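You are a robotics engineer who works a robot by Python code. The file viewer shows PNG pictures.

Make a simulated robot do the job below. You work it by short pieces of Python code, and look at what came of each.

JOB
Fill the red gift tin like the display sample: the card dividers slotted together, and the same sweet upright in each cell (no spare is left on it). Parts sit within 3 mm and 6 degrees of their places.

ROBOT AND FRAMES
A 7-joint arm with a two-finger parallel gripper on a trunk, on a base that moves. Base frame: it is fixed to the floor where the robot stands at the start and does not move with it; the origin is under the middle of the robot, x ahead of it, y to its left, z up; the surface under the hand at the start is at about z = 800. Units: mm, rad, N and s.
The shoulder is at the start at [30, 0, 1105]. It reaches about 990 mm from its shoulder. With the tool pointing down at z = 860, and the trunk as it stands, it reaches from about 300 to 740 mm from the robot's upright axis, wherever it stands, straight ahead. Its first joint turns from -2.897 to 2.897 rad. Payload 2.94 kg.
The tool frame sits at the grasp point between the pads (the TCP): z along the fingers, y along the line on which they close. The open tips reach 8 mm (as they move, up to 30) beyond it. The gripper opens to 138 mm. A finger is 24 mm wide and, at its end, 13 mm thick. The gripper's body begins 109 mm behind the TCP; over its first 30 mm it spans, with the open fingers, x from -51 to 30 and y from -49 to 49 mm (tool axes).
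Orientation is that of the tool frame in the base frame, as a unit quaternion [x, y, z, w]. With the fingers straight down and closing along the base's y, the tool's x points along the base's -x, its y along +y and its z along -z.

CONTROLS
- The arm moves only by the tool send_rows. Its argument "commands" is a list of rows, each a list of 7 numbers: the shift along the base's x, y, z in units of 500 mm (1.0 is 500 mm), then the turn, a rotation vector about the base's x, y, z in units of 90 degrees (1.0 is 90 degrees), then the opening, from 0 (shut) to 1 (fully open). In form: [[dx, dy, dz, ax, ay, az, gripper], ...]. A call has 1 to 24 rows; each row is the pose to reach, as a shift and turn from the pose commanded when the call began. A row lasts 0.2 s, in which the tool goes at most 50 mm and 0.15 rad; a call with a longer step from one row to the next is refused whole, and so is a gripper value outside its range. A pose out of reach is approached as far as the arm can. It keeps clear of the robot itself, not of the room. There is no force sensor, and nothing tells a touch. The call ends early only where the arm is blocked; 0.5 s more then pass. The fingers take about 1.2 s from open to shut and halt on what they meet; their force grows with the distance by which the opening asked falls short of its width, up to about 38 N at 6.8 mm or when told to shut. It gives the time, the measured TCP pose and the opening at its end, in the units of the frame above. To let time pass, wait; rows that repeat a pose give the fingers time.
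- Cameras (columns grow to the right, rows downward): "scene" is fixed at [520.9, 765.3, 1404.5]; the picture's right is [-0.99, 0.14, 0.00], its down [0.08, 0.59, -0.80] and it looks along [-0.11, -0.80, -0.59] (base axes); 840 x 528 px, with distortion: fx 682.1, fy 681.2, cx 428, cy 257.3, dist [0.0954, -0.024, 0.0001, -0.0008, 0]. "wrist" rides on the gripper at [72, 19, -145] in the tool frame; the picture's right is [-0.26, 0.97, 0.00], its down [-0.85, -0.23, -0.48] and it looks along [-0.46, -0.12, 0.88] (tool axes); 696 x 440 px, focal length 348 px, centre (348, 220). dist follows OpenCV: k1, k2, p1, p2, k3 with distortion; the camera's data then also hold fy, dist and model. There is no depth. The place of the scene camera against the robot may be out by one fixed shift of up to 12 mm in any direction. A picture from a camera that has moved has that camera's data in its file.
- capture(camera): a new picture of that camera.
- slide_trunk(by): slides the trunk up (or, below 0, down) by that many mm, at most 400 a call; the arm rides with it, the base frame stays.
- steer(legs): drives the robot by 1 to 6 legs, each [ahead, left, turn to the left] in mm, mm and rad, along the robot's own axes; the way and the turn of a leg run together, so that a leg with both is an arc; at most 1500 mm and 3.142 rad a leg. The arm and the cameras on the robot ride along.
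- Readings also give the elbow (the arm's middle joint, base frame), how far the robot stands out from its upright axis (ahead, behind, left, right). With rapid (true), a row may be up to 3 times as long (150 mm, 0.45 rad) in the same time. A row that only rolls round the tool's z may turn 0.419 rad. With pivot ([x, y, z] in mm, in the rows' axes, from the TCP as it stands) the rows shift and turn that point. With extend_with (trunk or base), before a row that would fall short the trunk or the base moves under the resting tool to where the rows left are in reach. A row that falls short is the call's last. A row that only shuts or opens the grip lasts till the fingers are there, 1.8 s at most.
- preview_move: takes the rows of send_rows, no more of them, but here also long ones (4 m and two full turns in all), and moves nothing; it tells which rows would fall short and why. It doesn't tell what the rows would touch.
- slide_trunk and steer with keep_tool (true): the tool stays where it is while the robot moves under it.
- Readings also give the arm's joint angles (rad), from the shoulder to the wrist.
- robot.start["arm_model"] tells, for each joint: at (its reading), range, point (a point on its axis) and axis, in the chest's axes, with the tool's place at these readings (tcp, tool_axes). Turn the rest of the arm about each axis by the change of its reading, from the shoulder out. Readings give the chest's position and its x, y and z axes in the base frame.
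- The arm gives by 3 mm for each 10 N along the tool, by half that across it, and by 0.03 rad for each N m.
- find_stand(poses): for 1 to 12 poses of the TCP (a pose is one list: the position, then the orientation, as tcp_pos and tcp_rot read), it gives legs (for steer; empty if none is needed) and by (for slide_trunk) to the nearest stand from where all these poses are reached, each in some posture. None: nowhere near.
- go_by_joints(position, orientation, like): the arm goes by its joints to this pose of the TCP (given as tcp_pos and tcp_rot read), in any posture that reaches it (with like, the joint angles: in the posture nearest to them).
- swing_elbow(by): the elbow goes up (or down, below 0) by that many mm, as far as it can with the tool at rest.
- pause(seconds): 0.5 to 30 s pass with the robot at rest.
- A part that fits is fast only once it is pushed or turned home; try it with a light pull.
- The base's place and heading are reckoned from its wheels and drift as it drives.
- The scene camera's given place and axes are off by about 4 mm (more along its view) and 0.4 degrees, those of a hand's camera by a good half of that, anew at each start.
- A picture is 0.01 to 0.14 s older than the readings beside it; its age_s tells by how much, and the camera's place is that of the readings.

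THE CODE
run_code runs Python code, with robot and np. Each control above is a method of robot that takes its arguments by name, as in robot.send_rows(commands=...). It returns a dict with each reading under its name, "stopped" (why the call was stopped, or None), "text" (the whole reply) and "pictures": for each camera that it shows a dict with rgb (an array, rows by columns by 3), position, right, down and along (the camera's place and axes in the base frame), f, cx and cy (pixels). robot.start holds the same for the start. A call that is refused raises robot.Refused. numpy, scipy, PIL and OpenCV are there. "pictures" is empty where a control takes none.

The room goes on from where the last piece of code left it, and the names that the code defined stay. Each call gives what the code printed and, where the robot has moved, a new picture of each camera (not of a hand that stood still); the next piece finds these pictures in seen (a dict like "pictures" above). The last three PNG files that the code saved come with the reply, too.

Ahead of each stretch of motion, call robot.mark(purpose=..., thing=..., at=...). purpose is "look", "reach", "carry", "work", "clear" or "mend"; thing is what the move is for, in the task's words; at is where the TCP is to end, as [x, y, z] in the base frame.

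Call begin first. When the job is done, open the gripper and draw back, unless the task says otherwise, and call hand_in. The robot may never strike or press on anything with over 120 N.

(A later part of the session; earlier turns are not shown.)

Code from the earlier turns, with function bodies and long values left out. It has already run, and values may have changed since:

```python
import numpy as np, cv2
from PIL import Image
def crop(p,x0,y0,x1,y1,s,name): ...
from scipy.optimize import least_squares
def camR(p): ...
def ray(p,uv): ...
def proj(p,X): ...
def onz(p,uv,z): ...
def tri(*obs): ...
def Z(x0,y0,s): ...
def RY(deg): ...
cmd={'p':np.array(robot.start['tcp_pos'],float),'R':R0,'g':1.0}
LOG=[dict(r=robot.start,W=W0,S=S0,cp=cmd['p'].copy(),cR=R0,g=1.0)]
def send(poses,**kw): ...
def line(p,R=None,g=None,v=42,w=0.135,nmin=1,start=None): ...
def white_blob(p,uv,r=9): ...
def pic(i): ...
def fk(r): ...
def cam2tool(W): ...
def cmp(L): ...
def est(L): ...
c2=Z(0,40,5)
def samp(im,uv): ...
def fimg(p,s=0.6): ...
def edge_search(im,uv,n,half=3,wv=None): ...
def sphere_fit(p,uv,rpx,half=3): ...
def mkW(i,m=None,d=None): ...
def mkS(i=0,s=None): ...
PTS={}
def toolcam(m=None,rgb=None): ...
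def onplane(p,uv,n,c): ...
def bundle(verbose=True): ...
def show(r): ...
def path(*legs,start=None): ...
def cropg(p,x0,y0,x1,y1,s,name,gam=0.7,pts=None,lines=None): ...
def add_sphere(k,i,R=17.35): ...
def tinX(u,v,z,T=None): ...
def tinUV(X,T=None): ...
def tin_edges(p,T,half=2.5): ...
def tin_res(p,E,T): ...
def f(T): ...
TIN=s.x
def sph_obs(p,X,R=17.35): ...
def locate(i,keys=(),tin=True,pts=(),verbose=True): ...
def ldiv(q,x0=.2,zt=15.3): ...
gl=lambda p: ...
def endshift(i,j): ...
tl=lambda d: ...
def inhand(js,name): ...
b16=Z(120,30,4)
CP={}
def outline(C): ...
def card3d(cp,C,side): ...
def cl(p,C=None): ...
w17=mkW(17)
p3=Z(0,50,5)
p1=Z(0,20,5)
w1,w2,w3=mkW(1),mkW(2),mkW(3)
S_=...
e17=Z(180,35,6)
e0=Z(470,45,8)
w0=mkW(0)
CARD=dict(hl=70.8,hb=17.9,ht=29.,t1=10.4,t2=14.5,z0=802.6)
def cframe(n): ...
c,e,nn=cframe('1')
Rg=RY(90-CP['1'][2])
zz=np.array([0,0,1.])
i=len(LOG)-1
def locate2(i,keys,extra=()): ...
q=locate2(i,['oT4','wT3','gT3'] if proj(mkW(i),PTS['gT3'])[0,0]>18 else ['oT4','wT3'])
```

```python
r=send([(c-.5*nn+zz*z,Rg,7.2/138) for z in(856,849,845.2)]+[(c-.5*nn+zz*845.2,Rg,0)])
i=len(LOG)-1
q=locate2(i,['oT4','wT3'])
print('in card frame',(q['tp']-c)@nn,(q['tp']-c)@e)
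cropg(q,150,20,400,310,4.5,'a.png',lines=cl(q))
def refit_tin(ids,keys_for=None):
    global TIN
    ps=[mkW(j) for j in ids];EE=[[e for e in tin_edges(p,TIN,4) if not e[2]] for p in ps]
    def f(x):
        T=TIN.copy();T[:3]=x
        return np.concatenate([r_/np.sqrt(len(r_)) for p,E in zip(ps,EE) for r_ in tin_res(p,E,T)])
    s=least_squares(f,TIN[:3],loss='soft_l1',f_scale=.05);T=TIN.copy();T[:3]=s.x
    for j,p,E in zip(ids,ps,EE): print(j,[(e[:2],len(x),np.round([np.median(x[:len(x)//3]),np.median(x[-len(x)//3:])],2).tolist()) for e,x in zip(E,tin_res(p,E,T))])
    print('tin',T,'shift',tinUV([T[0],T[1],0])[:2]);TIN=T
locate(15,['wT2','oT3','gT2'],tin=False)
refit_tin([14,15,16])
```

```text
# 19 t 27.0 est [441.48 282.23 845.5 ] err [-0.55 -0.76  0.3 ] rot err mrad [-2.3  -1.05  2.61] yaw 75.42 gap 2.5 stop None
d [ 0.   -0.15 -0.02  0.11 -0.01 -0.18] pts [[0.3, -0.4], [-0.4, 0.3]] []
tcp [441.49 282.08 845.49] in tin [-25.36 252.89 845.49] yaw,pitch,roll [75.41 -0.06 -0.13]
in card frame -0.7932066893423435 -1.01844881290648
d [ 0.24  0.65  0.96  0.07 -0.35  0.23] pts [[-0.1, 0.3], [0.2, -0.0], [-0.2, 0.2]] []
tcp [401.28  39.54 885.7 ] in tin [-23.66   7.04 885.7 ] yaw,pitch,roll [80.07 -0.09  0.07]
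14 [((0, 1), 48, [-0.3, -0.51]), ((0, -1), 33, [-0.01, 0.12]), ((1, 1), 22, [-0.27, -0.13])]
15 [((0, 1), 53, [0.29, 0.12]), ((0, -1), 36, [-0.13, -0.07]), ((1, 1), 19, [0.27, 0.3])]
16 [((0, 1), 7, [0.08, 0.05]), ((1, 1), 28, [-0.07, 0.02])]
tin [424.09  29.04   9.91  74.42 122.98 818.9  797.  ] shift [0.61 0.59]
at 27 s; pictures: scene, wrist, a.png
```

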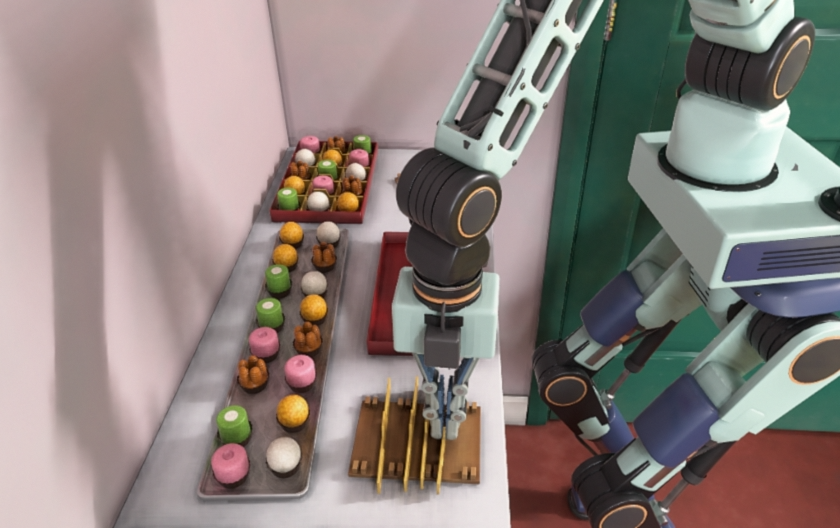

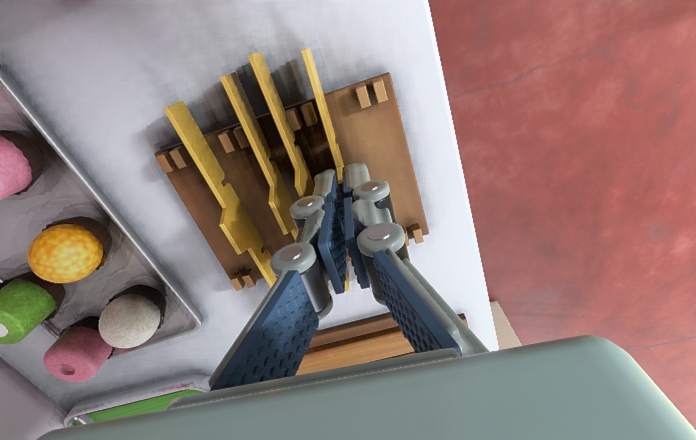

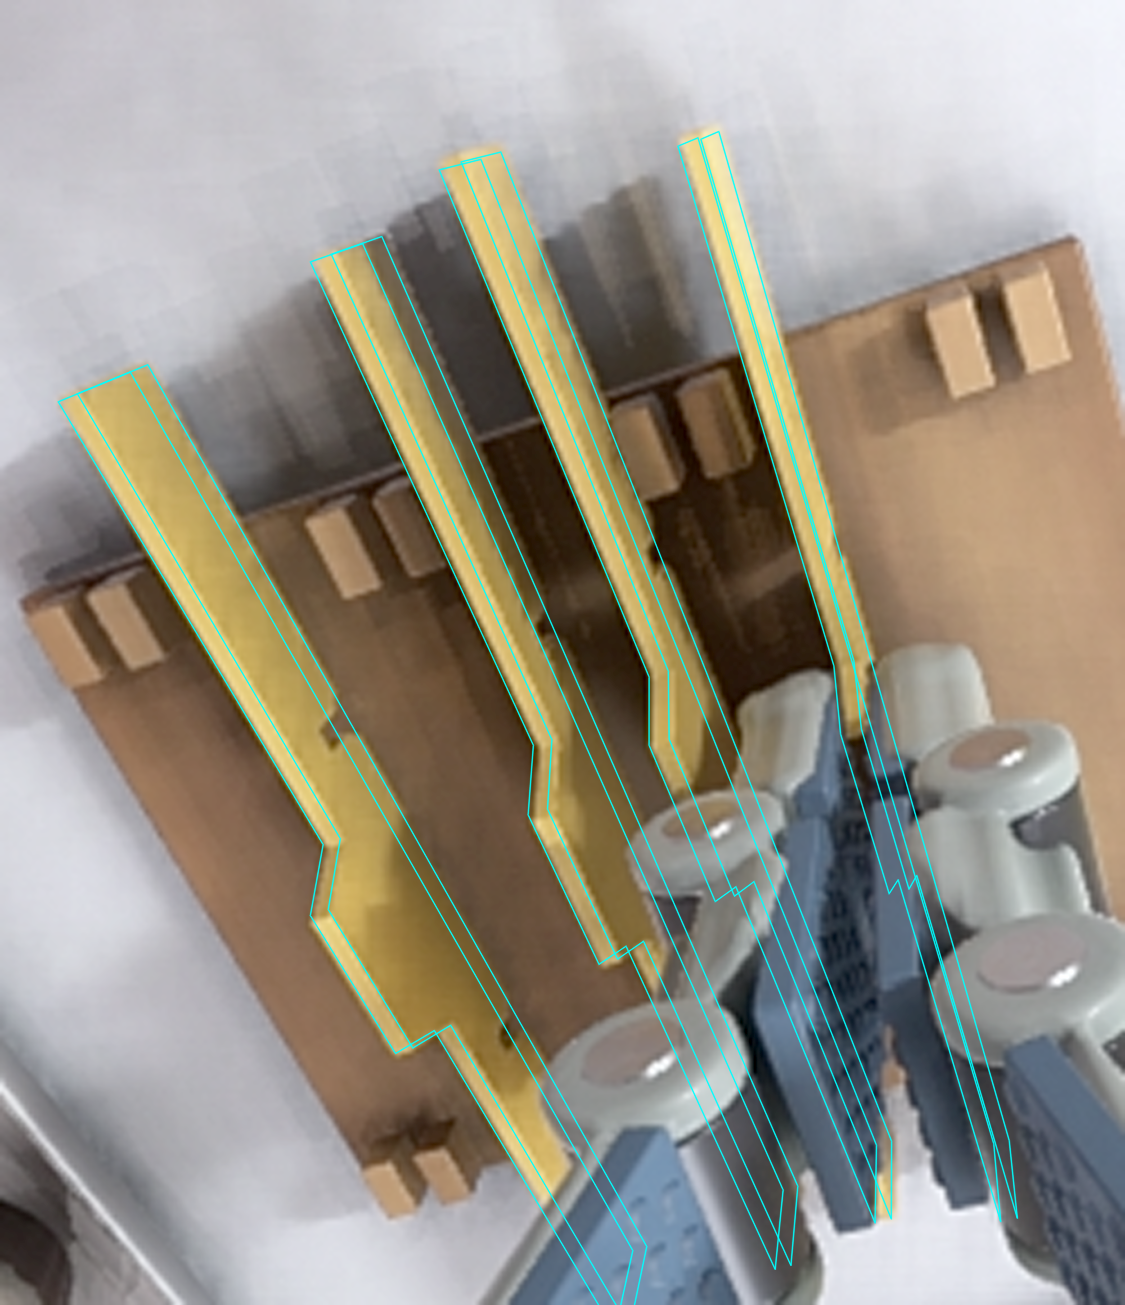

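```python
Rc=RY(-TIN[2]);vt=-72.6+.4
robot.mark(purpose='carry',thing='first cross card divider',at=tinX(-.7,vt,844).tolist())
p0=cmd['p']
r=send(path(dict(p=p0+[0,0,14]),dict(p=p0+[0,-4,46]),dict(p=tinX(-.5,vt+12,892),R=Rc),dict(p=tinX(-.5,vt+2,878)),dict(p=tinX(-.5,vt,871)),dict(p=tinX(-.5,vt,868))))
i=len(LOG)-1
cropg(LOG[i]['W'],0,0,696,440,2,'a.png')
cropg(mkS(i),365,190,495,360,7,'b.png')
```

```text
# 20 t 30.9 est [410.42 -41.36 868.43] err [-0.75  0.64  0.43] rot err mrad [-6.64  3.36  3.94] yaw -9.68 gap 2.5 stop None
at 31 s; pictures: scene, wrist, a.png, b.png
```

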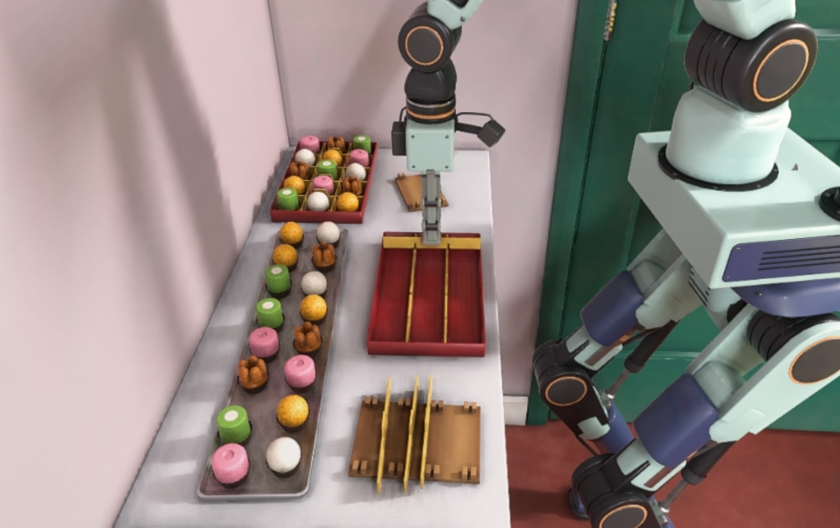

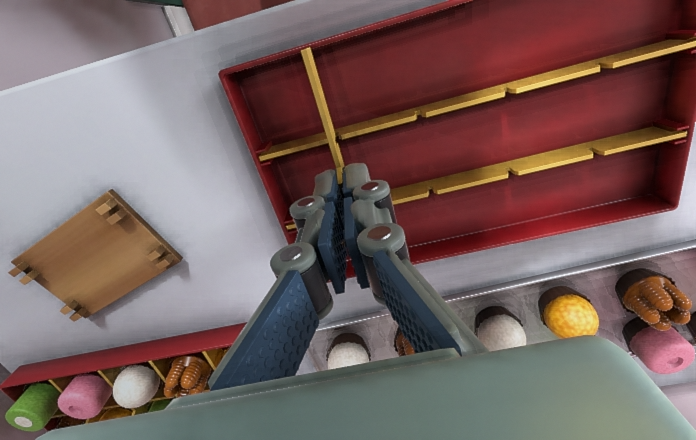

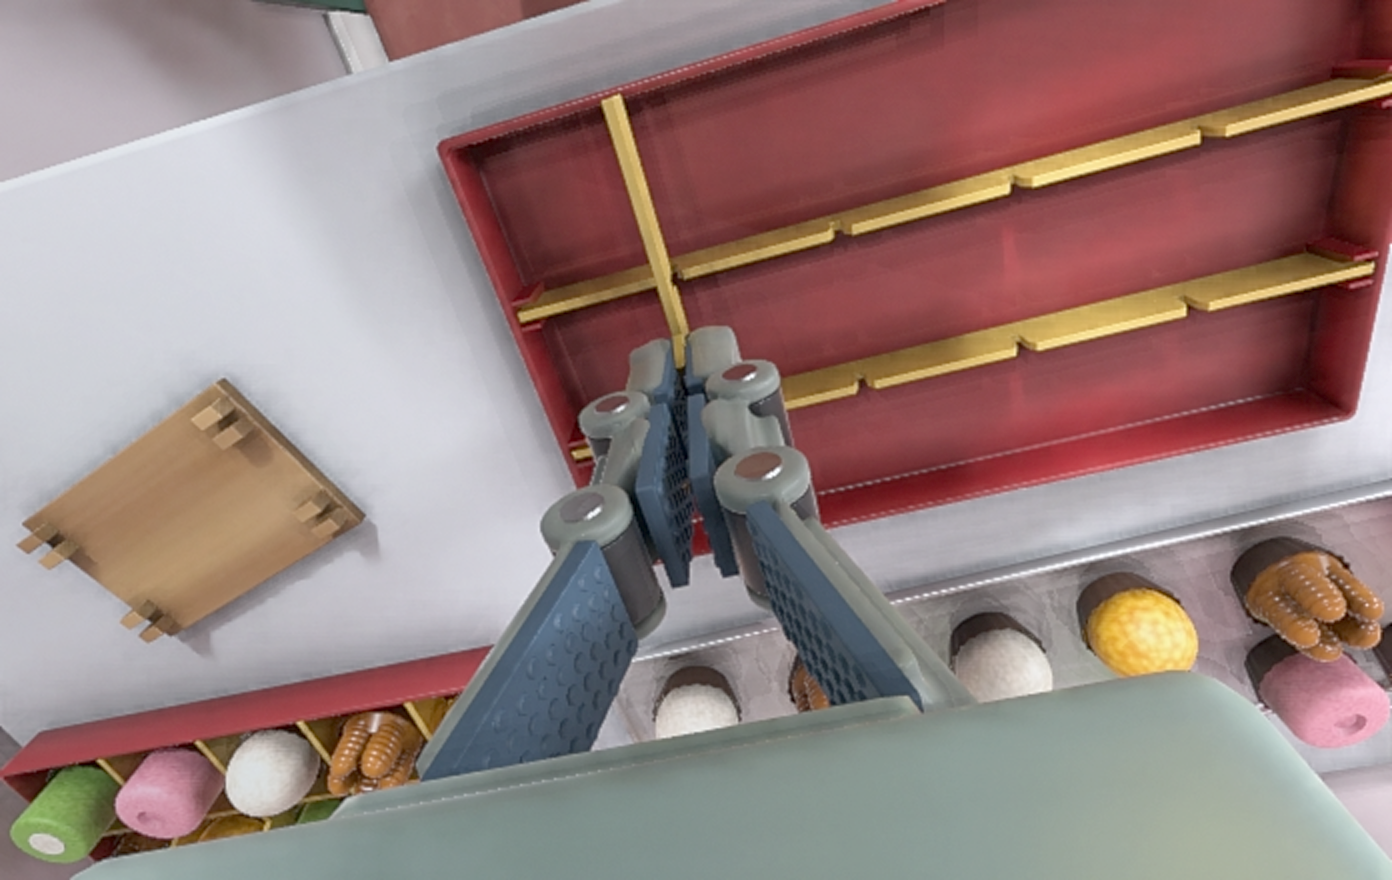

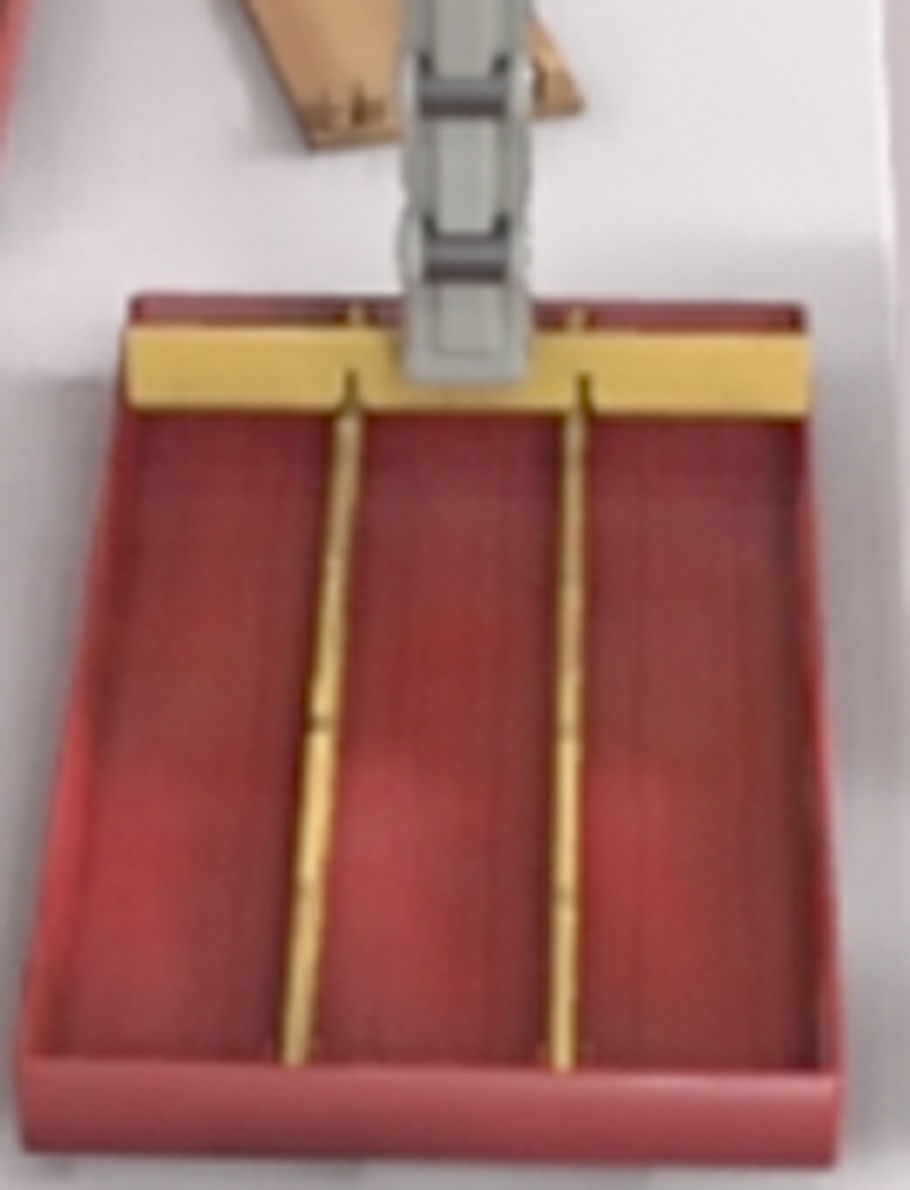

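```python
q=locate(i,['wS1'],tin=True)
def held(q,x0,zb,C=None):
    C=C or CARD;o=outline(C)
    return [q['tp']+q['tR'].apply(np.c_[x0+o[:,0],np.full(8,s*1.2),zb-o[:,1]]) for s in(1,-1)]
def slotlines(p,dv=(0.4,0.4)):
    out=[]
    for u,d in zip((-24.2,24.2),dv):
        for v in(-72.6,-24.2,24.2,72.6):
            for s in(1,-1): out.append(proj(p,tinX([u-1.2,u+1.2],v+d+s*3.15,819.1)))
    return out
def rimlines(p):
    return [proj(p,tinX(np.array([1,1,-1,-1,1])*a,np.array([1,-1,-1,1,1])*b,819)) for a,b in((71.4,119.8),)]
L_=[proj(q,np.vstack([X,X[:1]])) for X in held(q,-.7,42.9)]+slotlines(q)+rimlines(q)
cropg(q,275,30,365,190,9,'a.png',lines=L_)
cropg(q,275,30,365,190,9,'b.png')
cropg(q,395,55,615,205,6,'c.png',lines=L_)
```

```text
d [-0.5  -0.28  0.01  0.53  0.11  0.03] pts [[0.6, -0.2]] [((0, 1), 45, [0.05, -0.08]), ((0, -1), 22, [-0.17, -0.02]), ((1, 1), 13, [0.01, -0.09]), ((1, -1), 25, [0.03, -0.14])]
tcp [409.92 -41.63 868.44] in tin [ -1.8  -72.06 868.44] yaw,pitch,roll [-9.68  0.2  -0.35]
at 31 s; pictures: a.png, b.png, c.png
```

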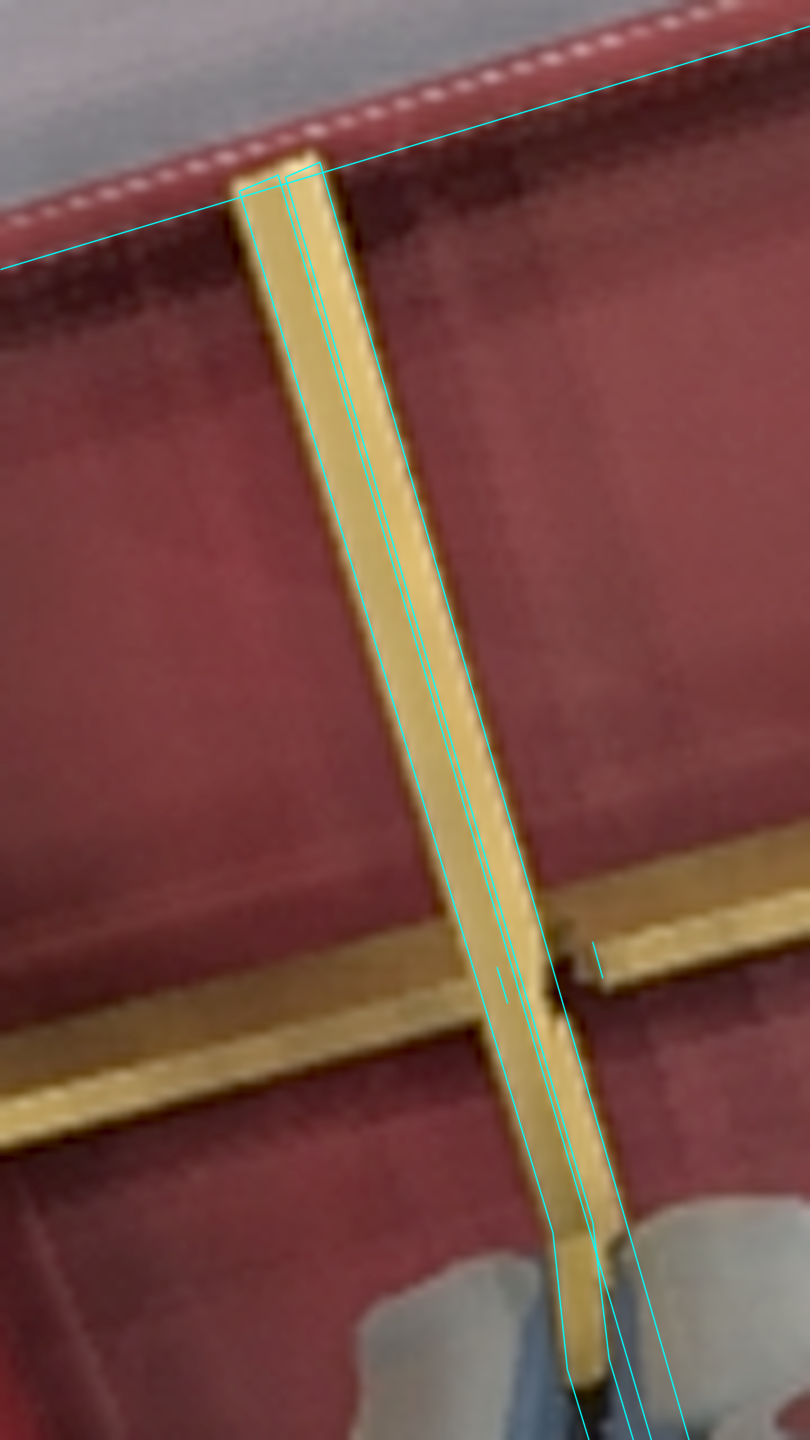

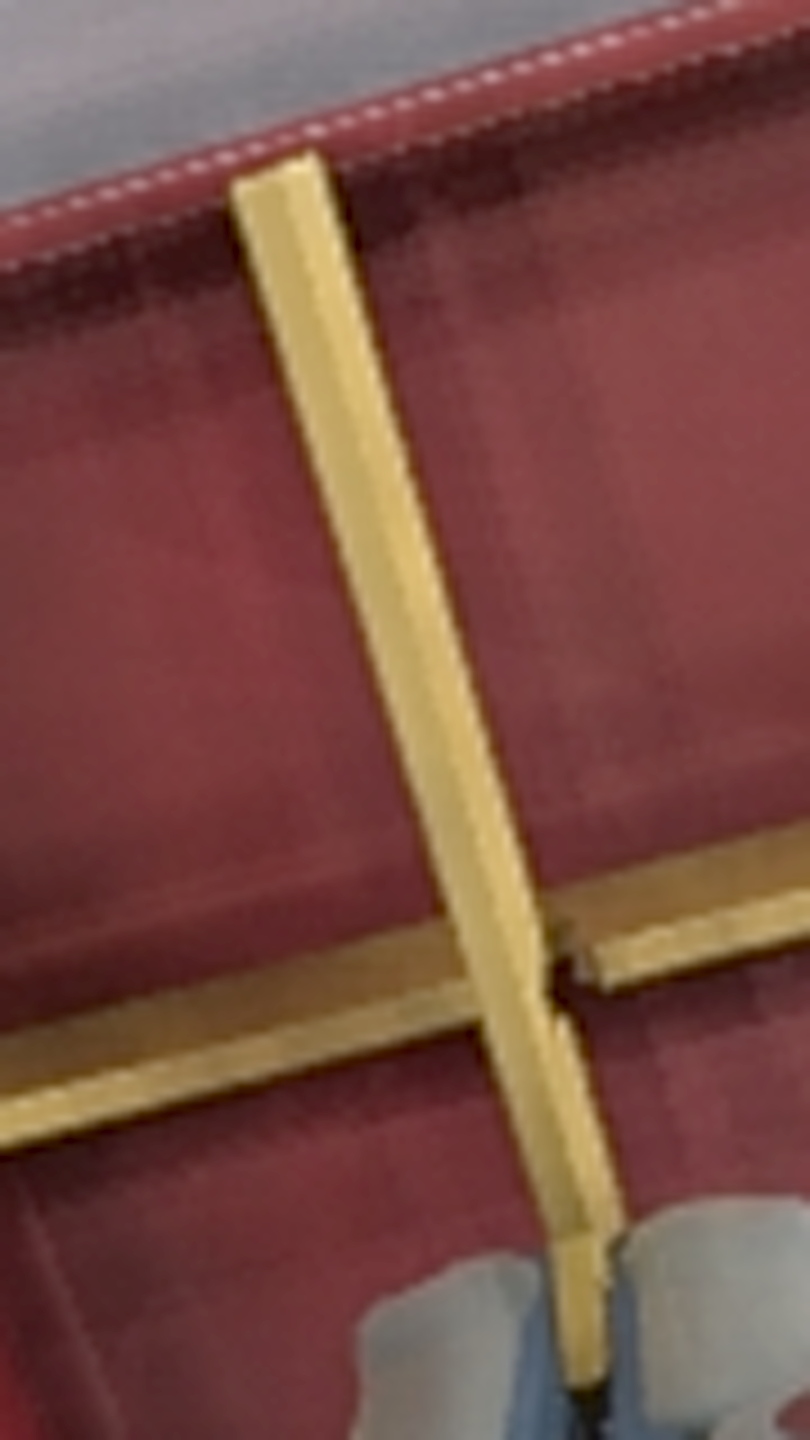

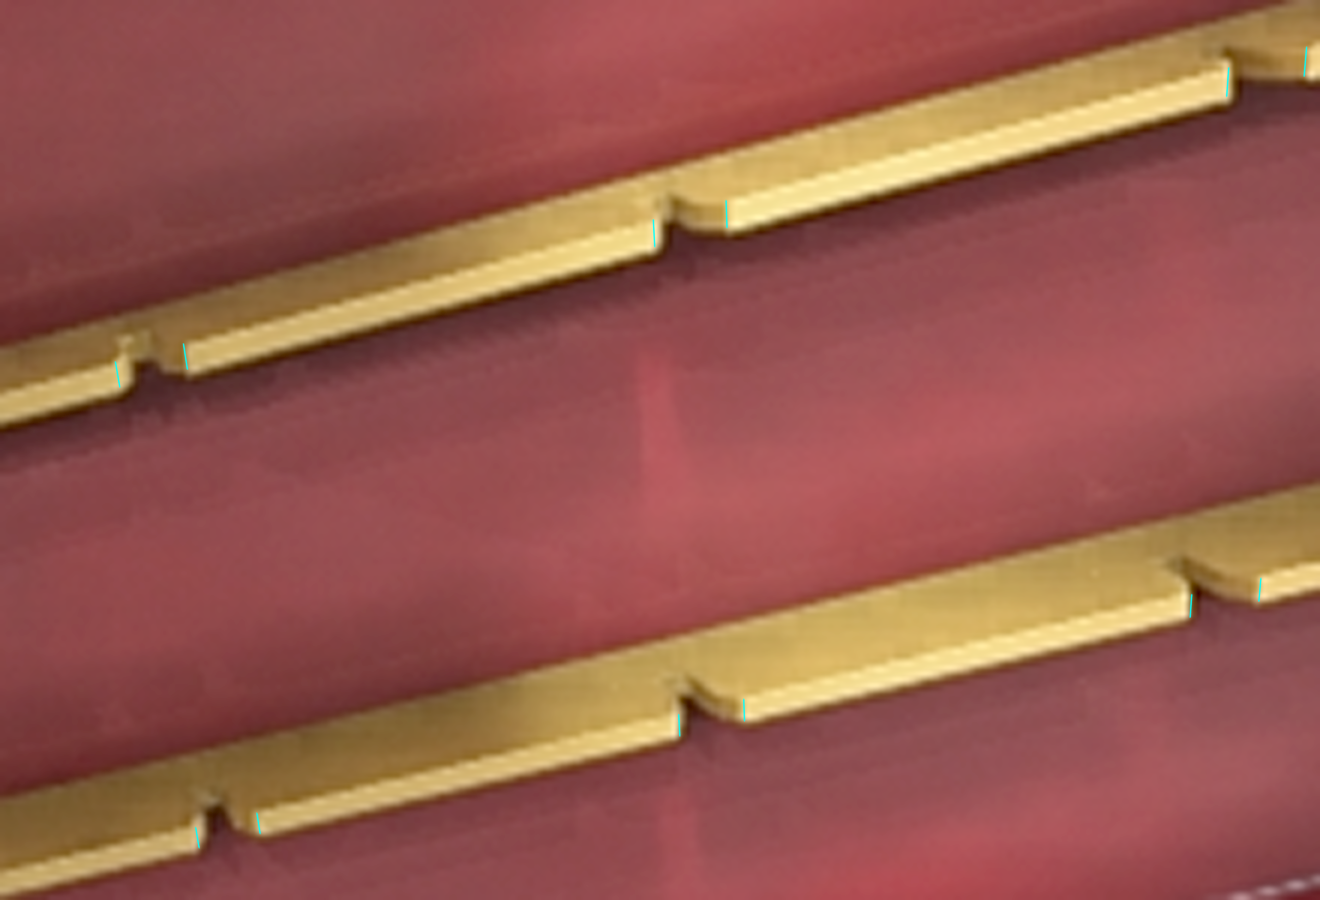

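```python
CARD['hl']=70.45
Rc=RY(-TIN[2]-.15)
r=send([(tinX(1.25,vt,865),Rc,0),(tinX(1.25,vt,862.6),Rc,0)])
i=len(LOG)-1
def xcheck(i,x0,zb,keys=(),nm='a.png'):
    q=locate(i,keys,tin=True)
    print('card ends/bottom',[tinUV(q['tp']+q['tR'].apply([x0+x,0,zb])).round(2).tolist() for x in(70.45,24.2,-24.2,-70.45)])
    L_=[proj(q,np.vstack([X,X[:1]])) for X in held(q,x0,zb)]+slotlines(q)+rimlines(q)
    im=q['rgb'];cropg(q,280,35,360,175,9,'t1.png',lines=L_);cropg(q,280,35,360,175,9,'t2.png')
    import os
    A=np.hstack([np.array(Image.open('t1.png')),np.array(Image.open('t2.png'))]);os.remove('t1.png');os.remove('t2.png');Image.fromarray(A).save(nm)
    return q
q=xcheck(i,0.05,42.9,['wS1'])
```

```text
# 21 t 31.6 est [412.14 -42.38 862.47] err [-0.76 -0.09 -0.13] rot err mrad [ 2.54  1.53 -3.22] yaw -10.25 gap 2.5 stop None
d [-0.77  0.81  0.14  0.33  0.04  0.4 ] pts [[0.7, 0.1]] [((0, 1), 45, [0.07, -0.02]), ((0, -1), 21, [-0.15, -0.03]), ((1, 1), 7, [-0.1, 0.02]), ((1, -1), 15, [0.08, -0.14])]
tcp [411.37 -41.57 862.61] in tin [ -0.38 -71.75 862.61] yaw,pitch,roll [-10.22   0.09   0.16]
card ends/bottom [[-70.97, -71.26, 819.85], [-24.72, -71.51, 819.76], [23.68, -71.77, 819.66], [69.93, -72.02, 819.56]]
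at 32 s; pictures: scene, wrist, a.png
```

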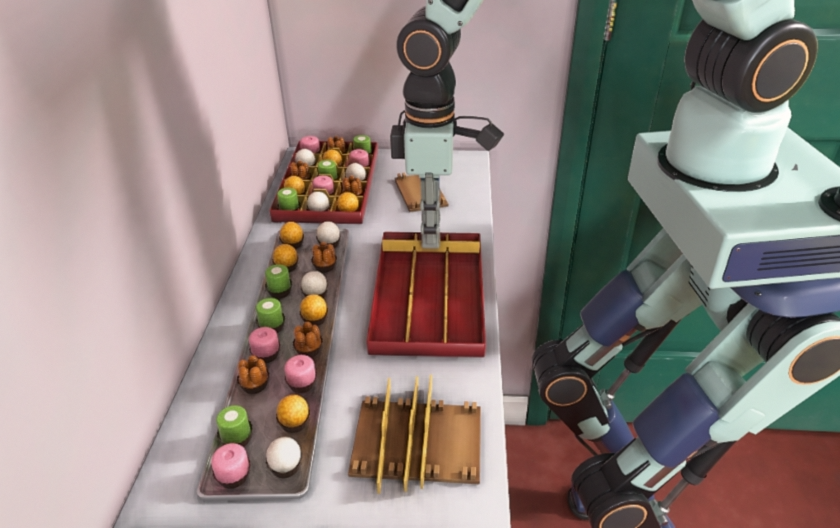

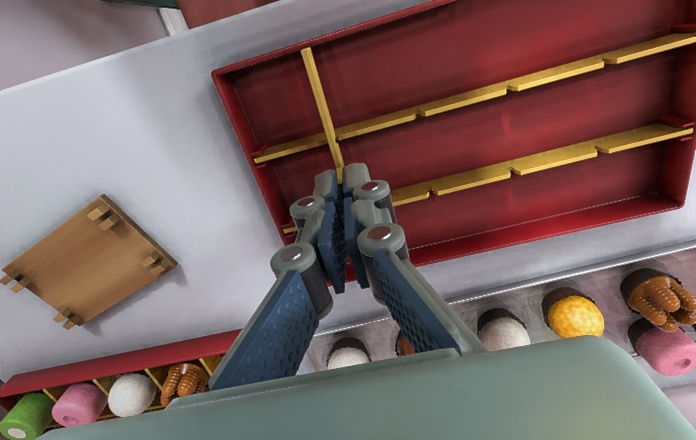

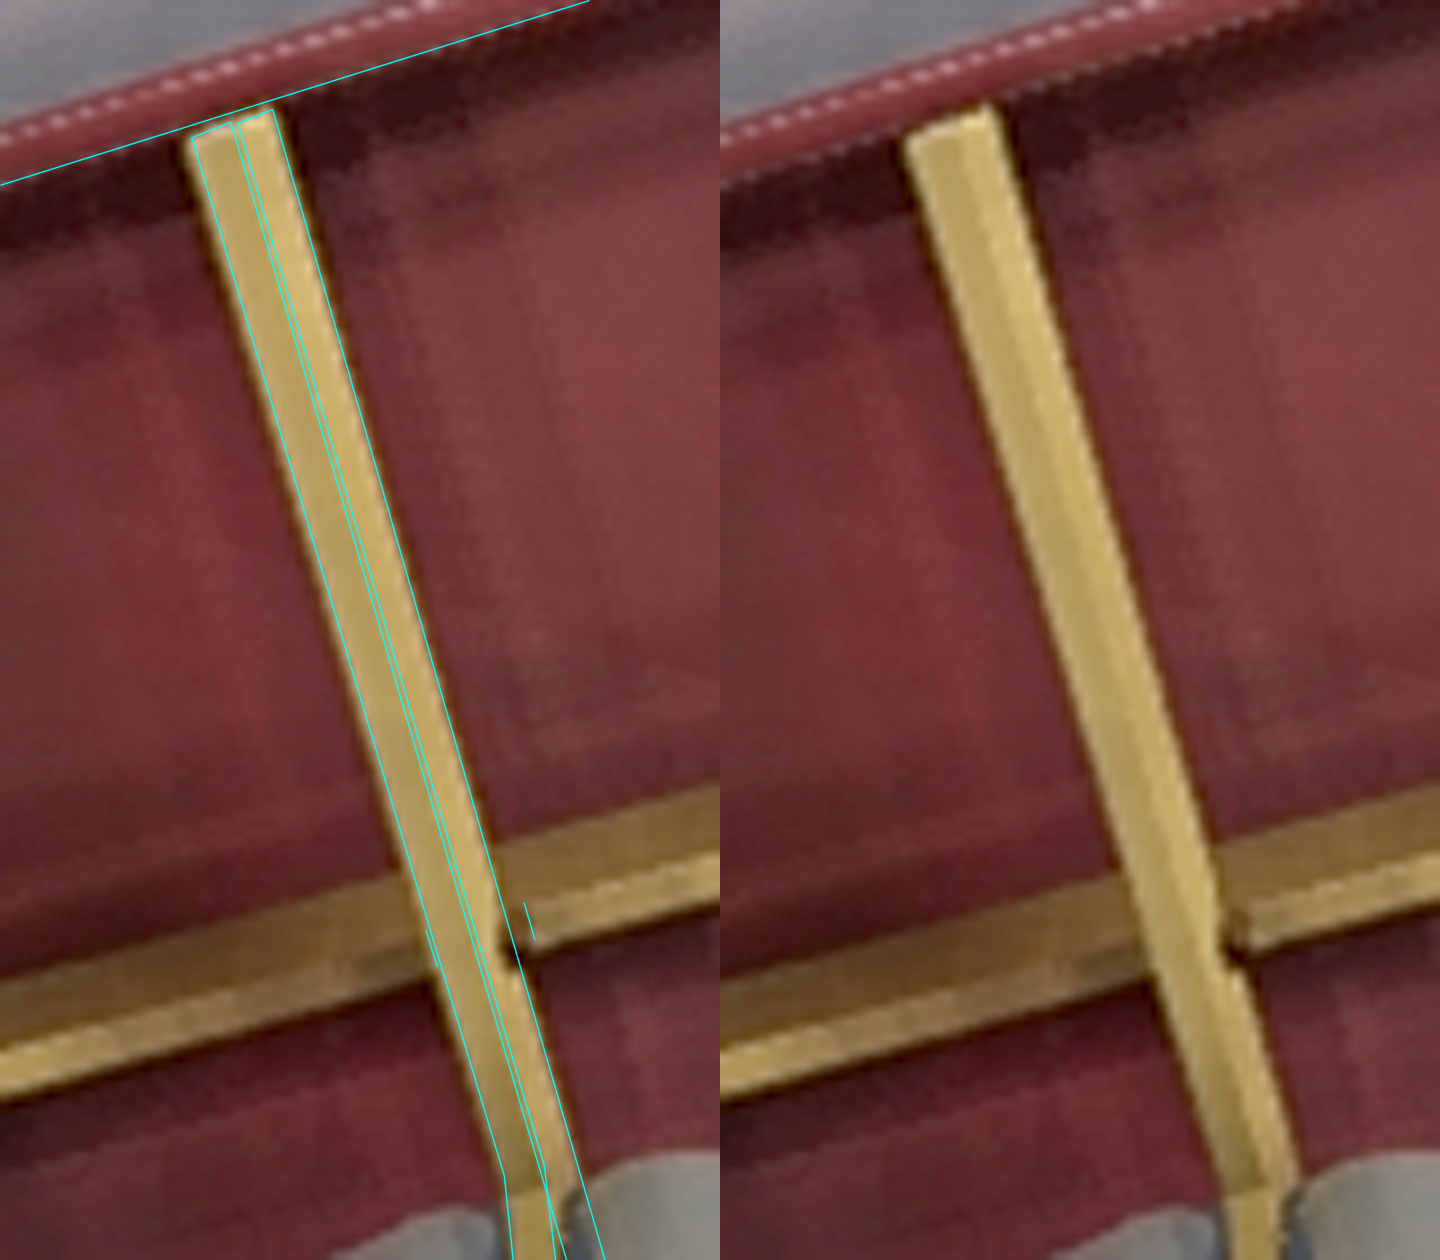

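```python
Rc=RY(-TIN[2])
r=send([(tinX(1.6,vt-.3,z),Rc,0) for z in(861,857,853)])
i=len(LOG)-1
q=xcheck(i,0.05,42.9,['wS1'])
```

```text
# 22 t 32.6 est [412.51 -42.29 852.71] err [-0.68  0.36 -0.29] rot err mrad [ 2.7   1.1  -3.74] yaw -10.13 gap 2.5 stop None
d [-0.66  0.25  0.35  0.14 -0.07  0.02] pts [[0.4, 0.3]] [((0, 1), 44, [0.12, -0.13]), ((0, -1), 25, [-0.24, 0.03]), ((1, -1), 20, [0.13, -0.14])]
tcp [411.84 -42.04 853.05] in tin [  0.17 -72.13 853.05] yaw,pitch,roll [-10.12   0.06   0.16]
card ends/bottom [[-70.4, -71.75, 810.26], [-24.15, -71.92, 810.19], [24.25, -72.1, 810.12], [70.5, -72.28, 810.05]]
at 33 s; pictures: scene, wrist, a.png
```

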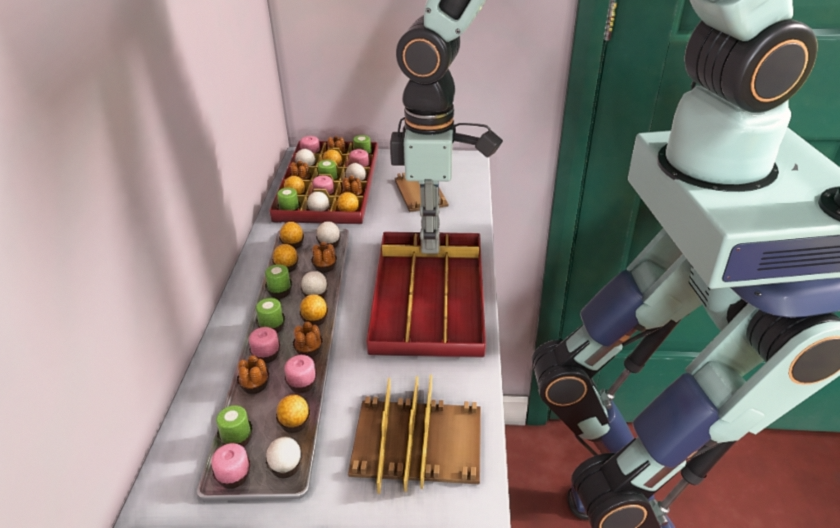

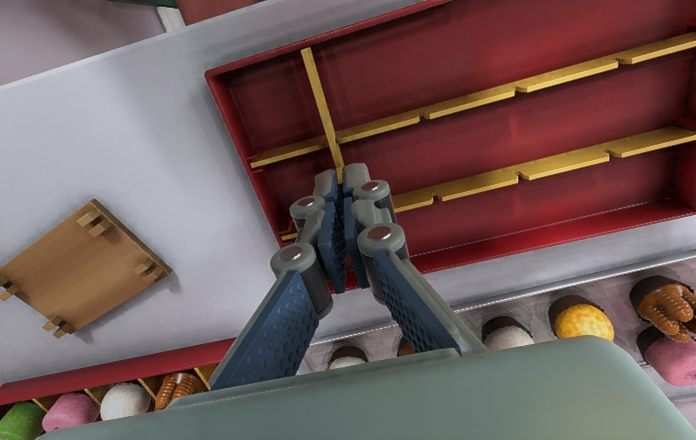

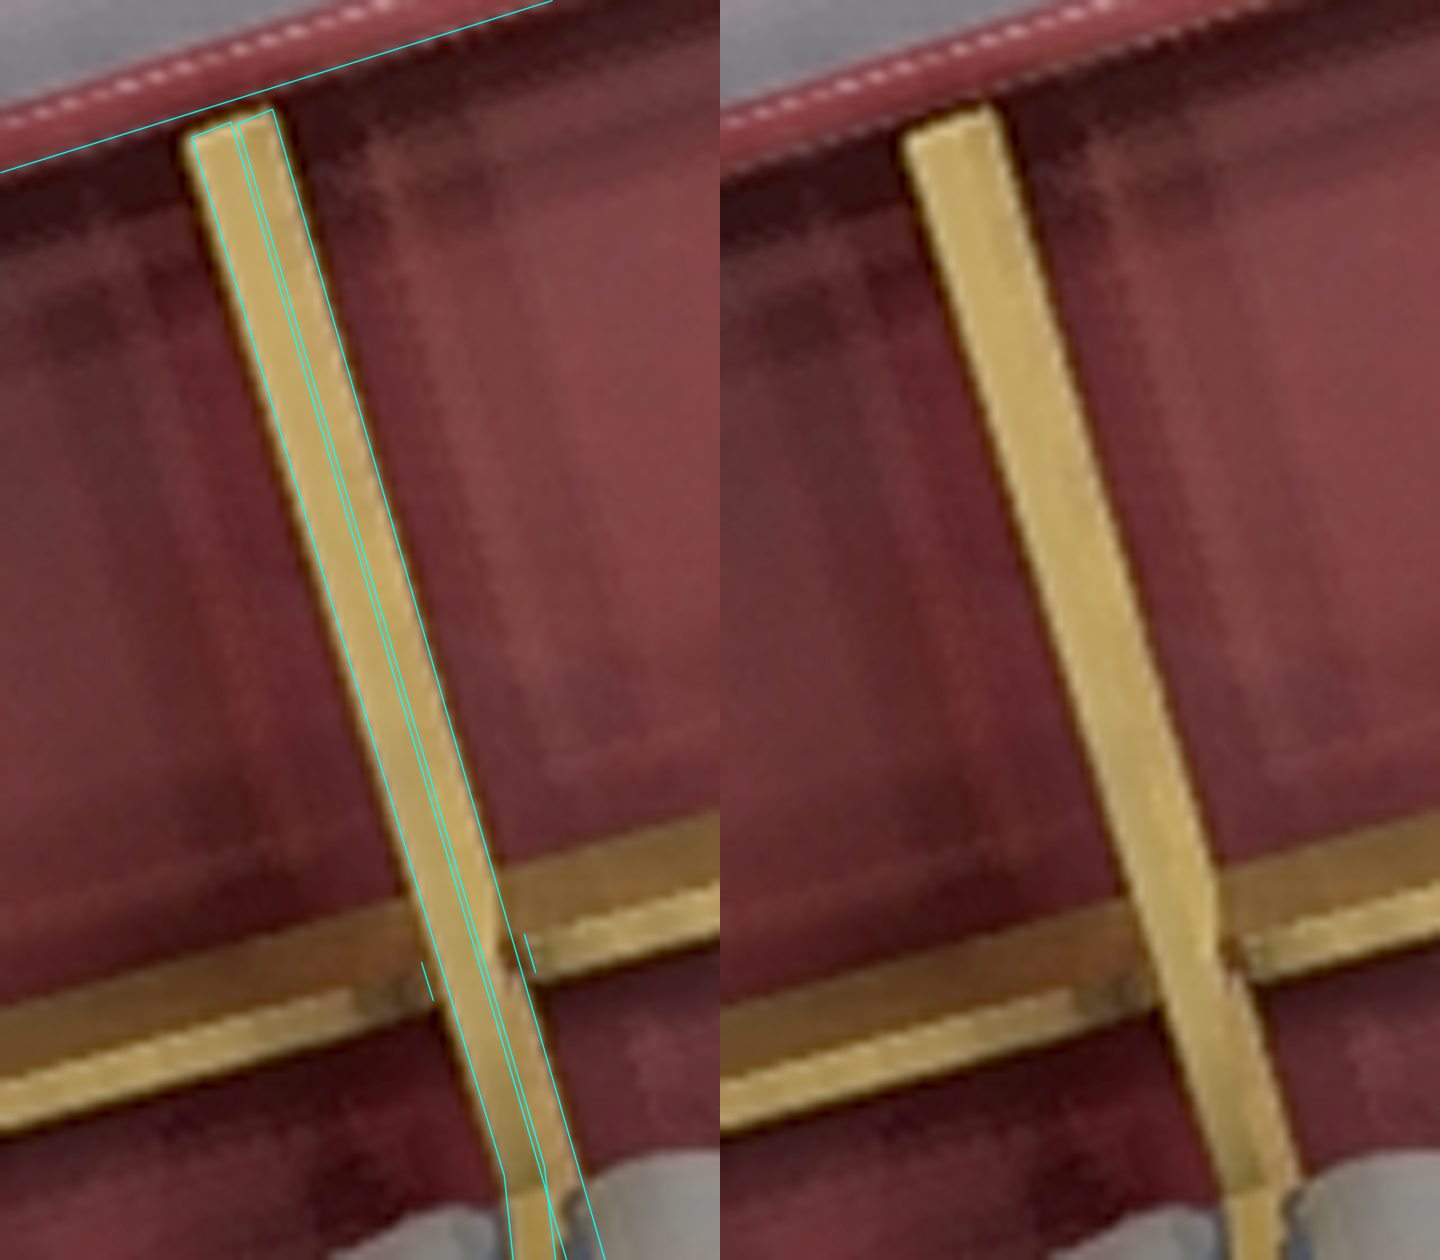

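```python
r=send([(tinX(1.6,vt-.3,z),Rc,0) for z in(848,844,841)])
i=len(LOG)-1
q=xcheck(i,0.05,42.9,[])
cropg(mkS(i),365,190,495,360,7,'b.png')
```

```text
# 23 t 33.5 est [412.67 -43.03 842.7 ] err [-0.52 -0.38  1.7 ] rot err mrad [ 3.25  1.89 -4.82] yaw -10.19 gap 2.5 stop None
d [-0.91  0.57  0.36  0.32 -0.16 -0.64] pts [] [((0, 1), 45, [0.07, -0.17]), ((0, -1), 24, [-0.17, -0.03]), ((1, -1), 19, [0.2, -0.06])]
tcp [411.76 -42.46 843.06] in tin [  0.16 -72.55 843.06] yaw,pitch,roll [-10.22   0.1    0.2 ]
card ends/bottom [[-70.44, -72.03, 800.32], [-24.19, -72.28, 800.22], [24.21, -72.55, 800.1], [70.46, -72.8, 799.99]]
at 34 s; pictures: scene, wrist, a.png, b.png
```

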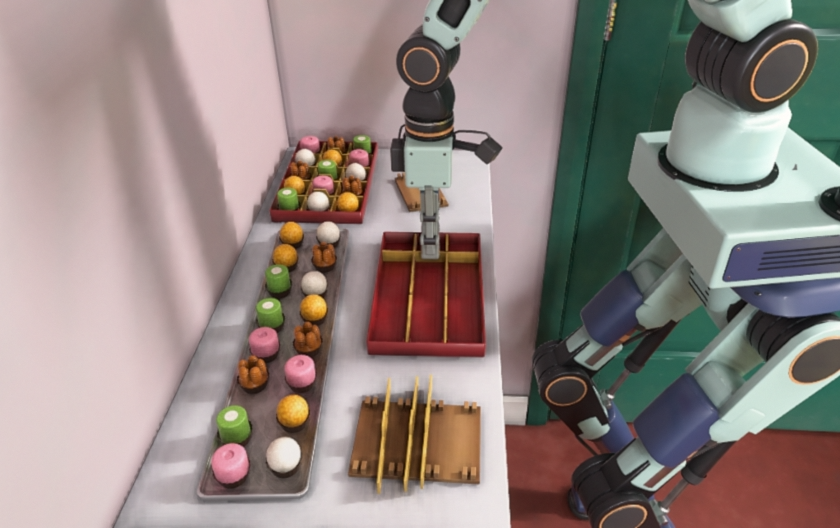

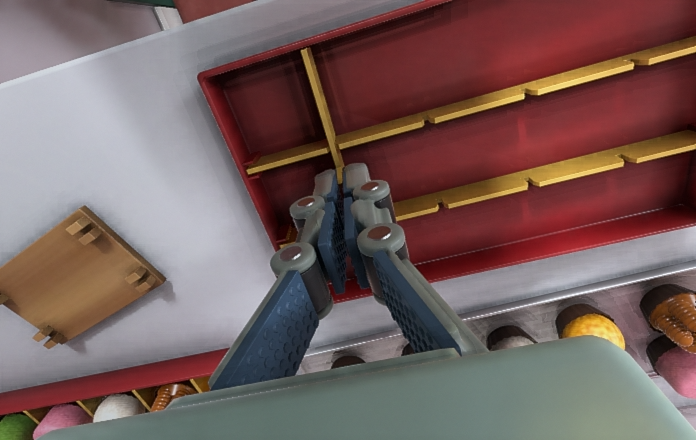

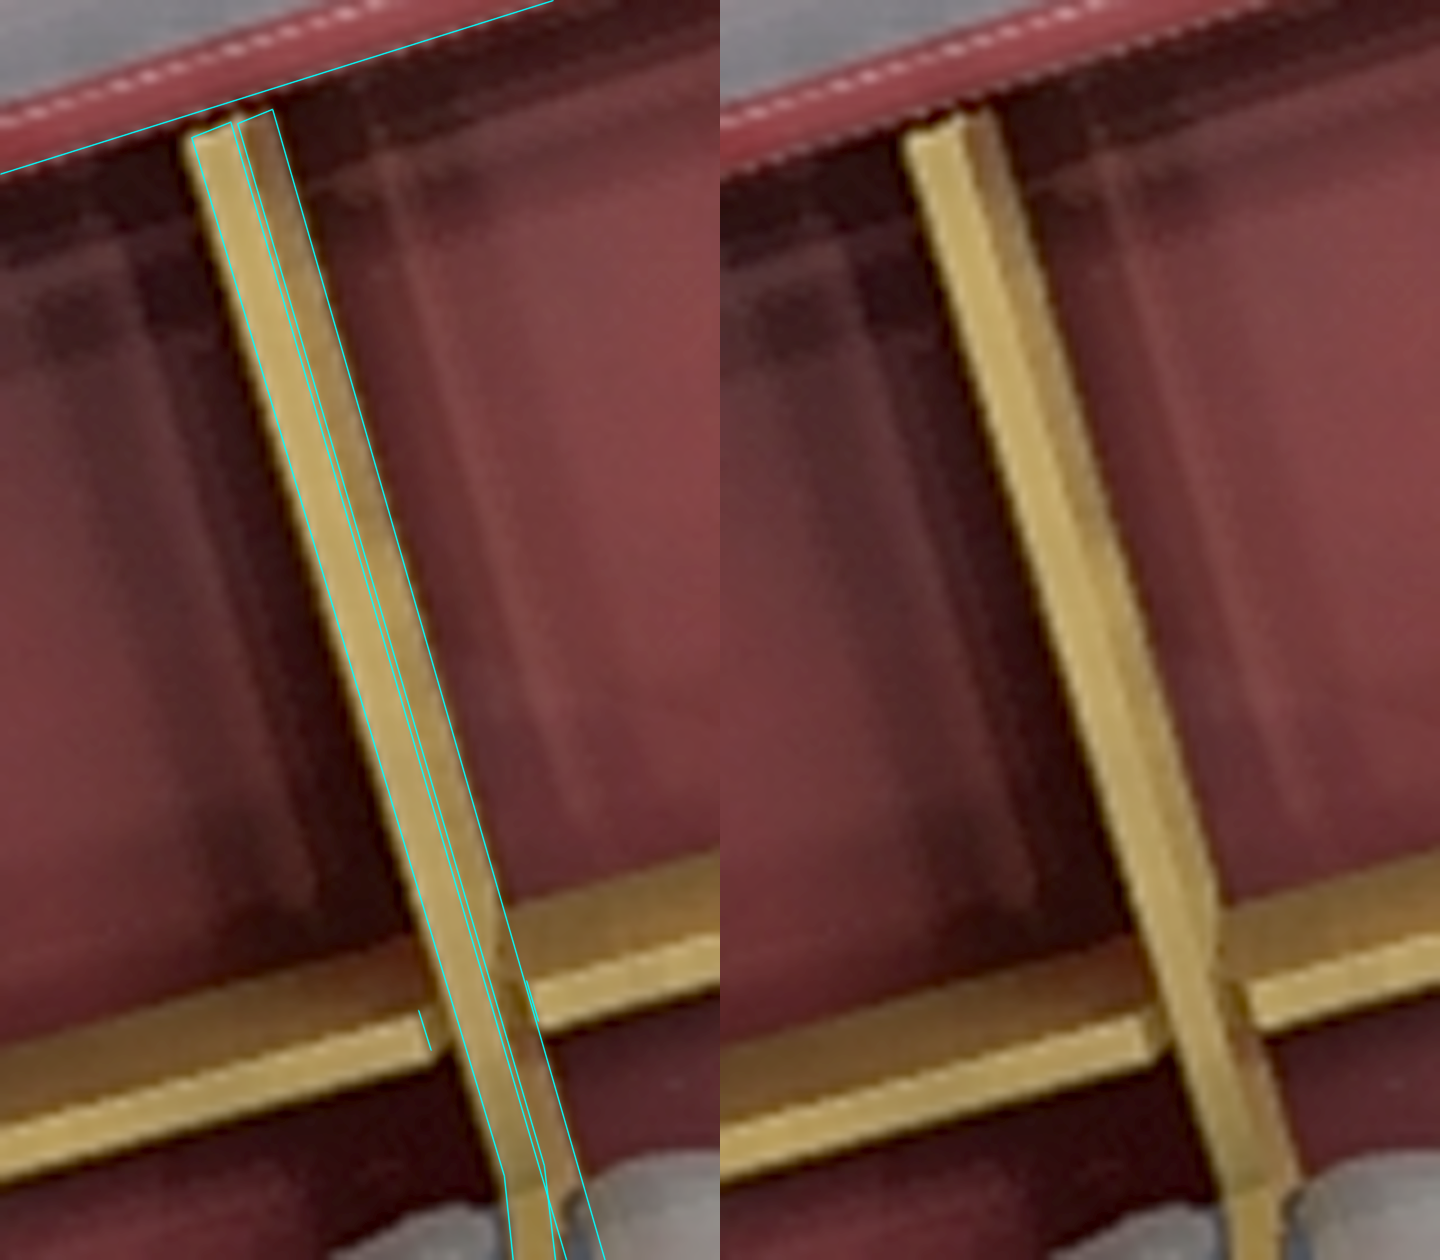

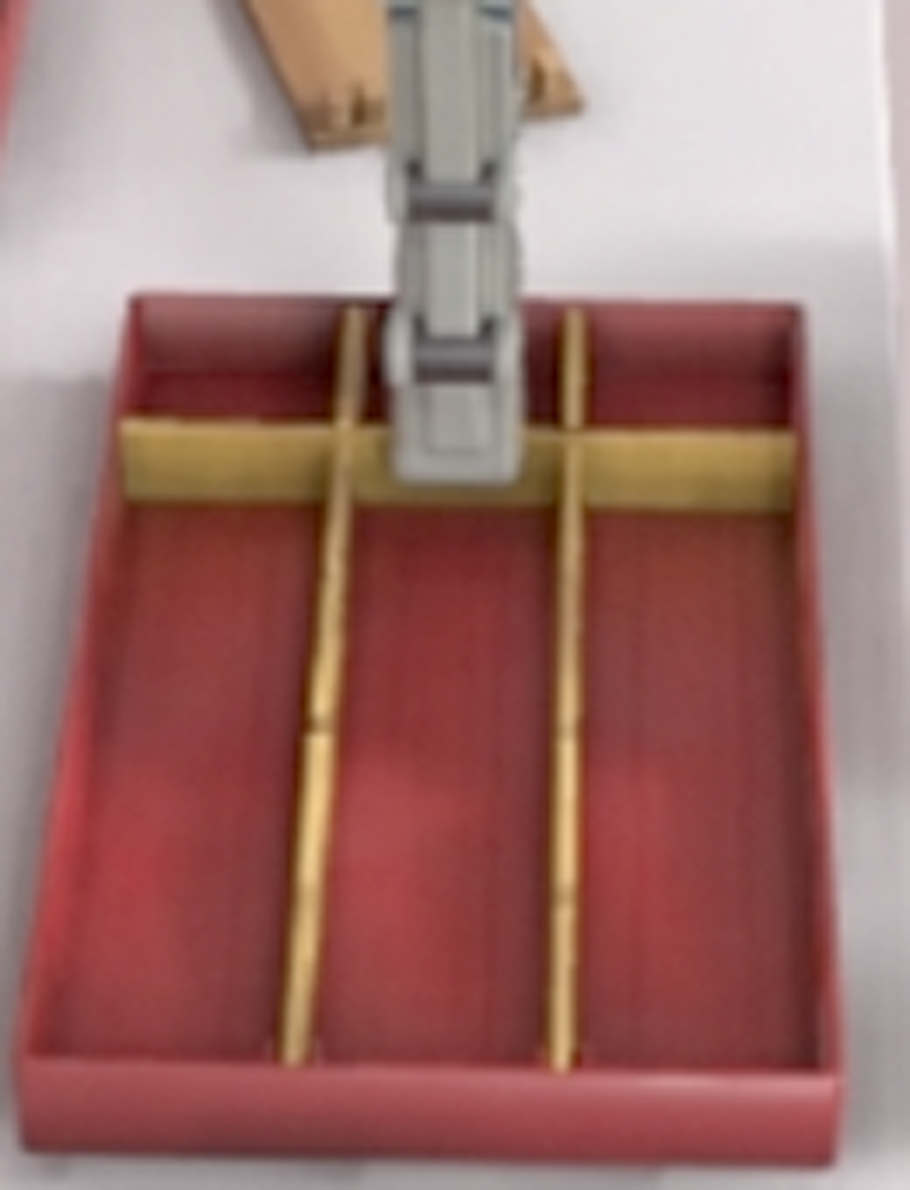

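```python
def release_card(vt,nxt,g):
    robot.mark(purpose='clear',thing='cross card divider',at=tinX(1,vt+6,880).tolist())
    p0=cmd['p']
    send([(p0,cmd['R'],.085),(p0+[0,0,14],cmd['R'],.085),(p0+[0,0,30],cmd['R'],.085)])
def reach_card(n,g,off=0,name='cross card divider'):
    c,e,nn=cframe(n);Rg=RY(90-CP[n][2])
    robot.mark(purpose='reach',thing=name,at=(c+off*nn+zz*845).tolist())
    send(path(dict(p=c+off*nn-10*e+zz*885,R=Rg,g=g),dict(p=c+off*nn-2*e+zz*873),dict(p=c+off*nn+zz*866),dict(p=c+off*nn+zz*863)))
    i=len(LOG)-1
    q=locate2(i,['oT4','wT3','gT3'])
    print('in card frame',(q['tp']-c)@nn,(q['tp']-c)@e)
    return q
release_card(vt,'4',.085)
q=reach_card('4',.085,name='second cross card divider')
CP.pop('1')
cropg(q,270,20,500,290,5,'a.png',lines=cl(q))
```

```text
# 24 t 35.0 est [412.04 -42.12 871.69] err [-1.15  0.53  0.69] rot err mrad [4.29 1.38 2.42] yaw -9.77 gap 12.0 stop None
# 25 t 38.4 est [507.83 270.4  862.48] err [ 0.07 -1.38 -0.52] rot err mrad [-1.6   0.75 -0.73] yaw 80.25 gap 12.0 stop None
d [ 0.07  0.54  0.23  0.04 -0.09  0.15] pts [[0.0, -0.0], [0.0, 0.1], [0.0, 0.1]] []
tcp [507.91 270.94 862.71] in tin [ 40.93 252.71 862.71] yaw,pitch,roll [80.26  0.04 -0.09]
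in card frame 0.2865927300277663 -0.80863724736641
at 38 s; pictures: scene, wrist, a.png
```

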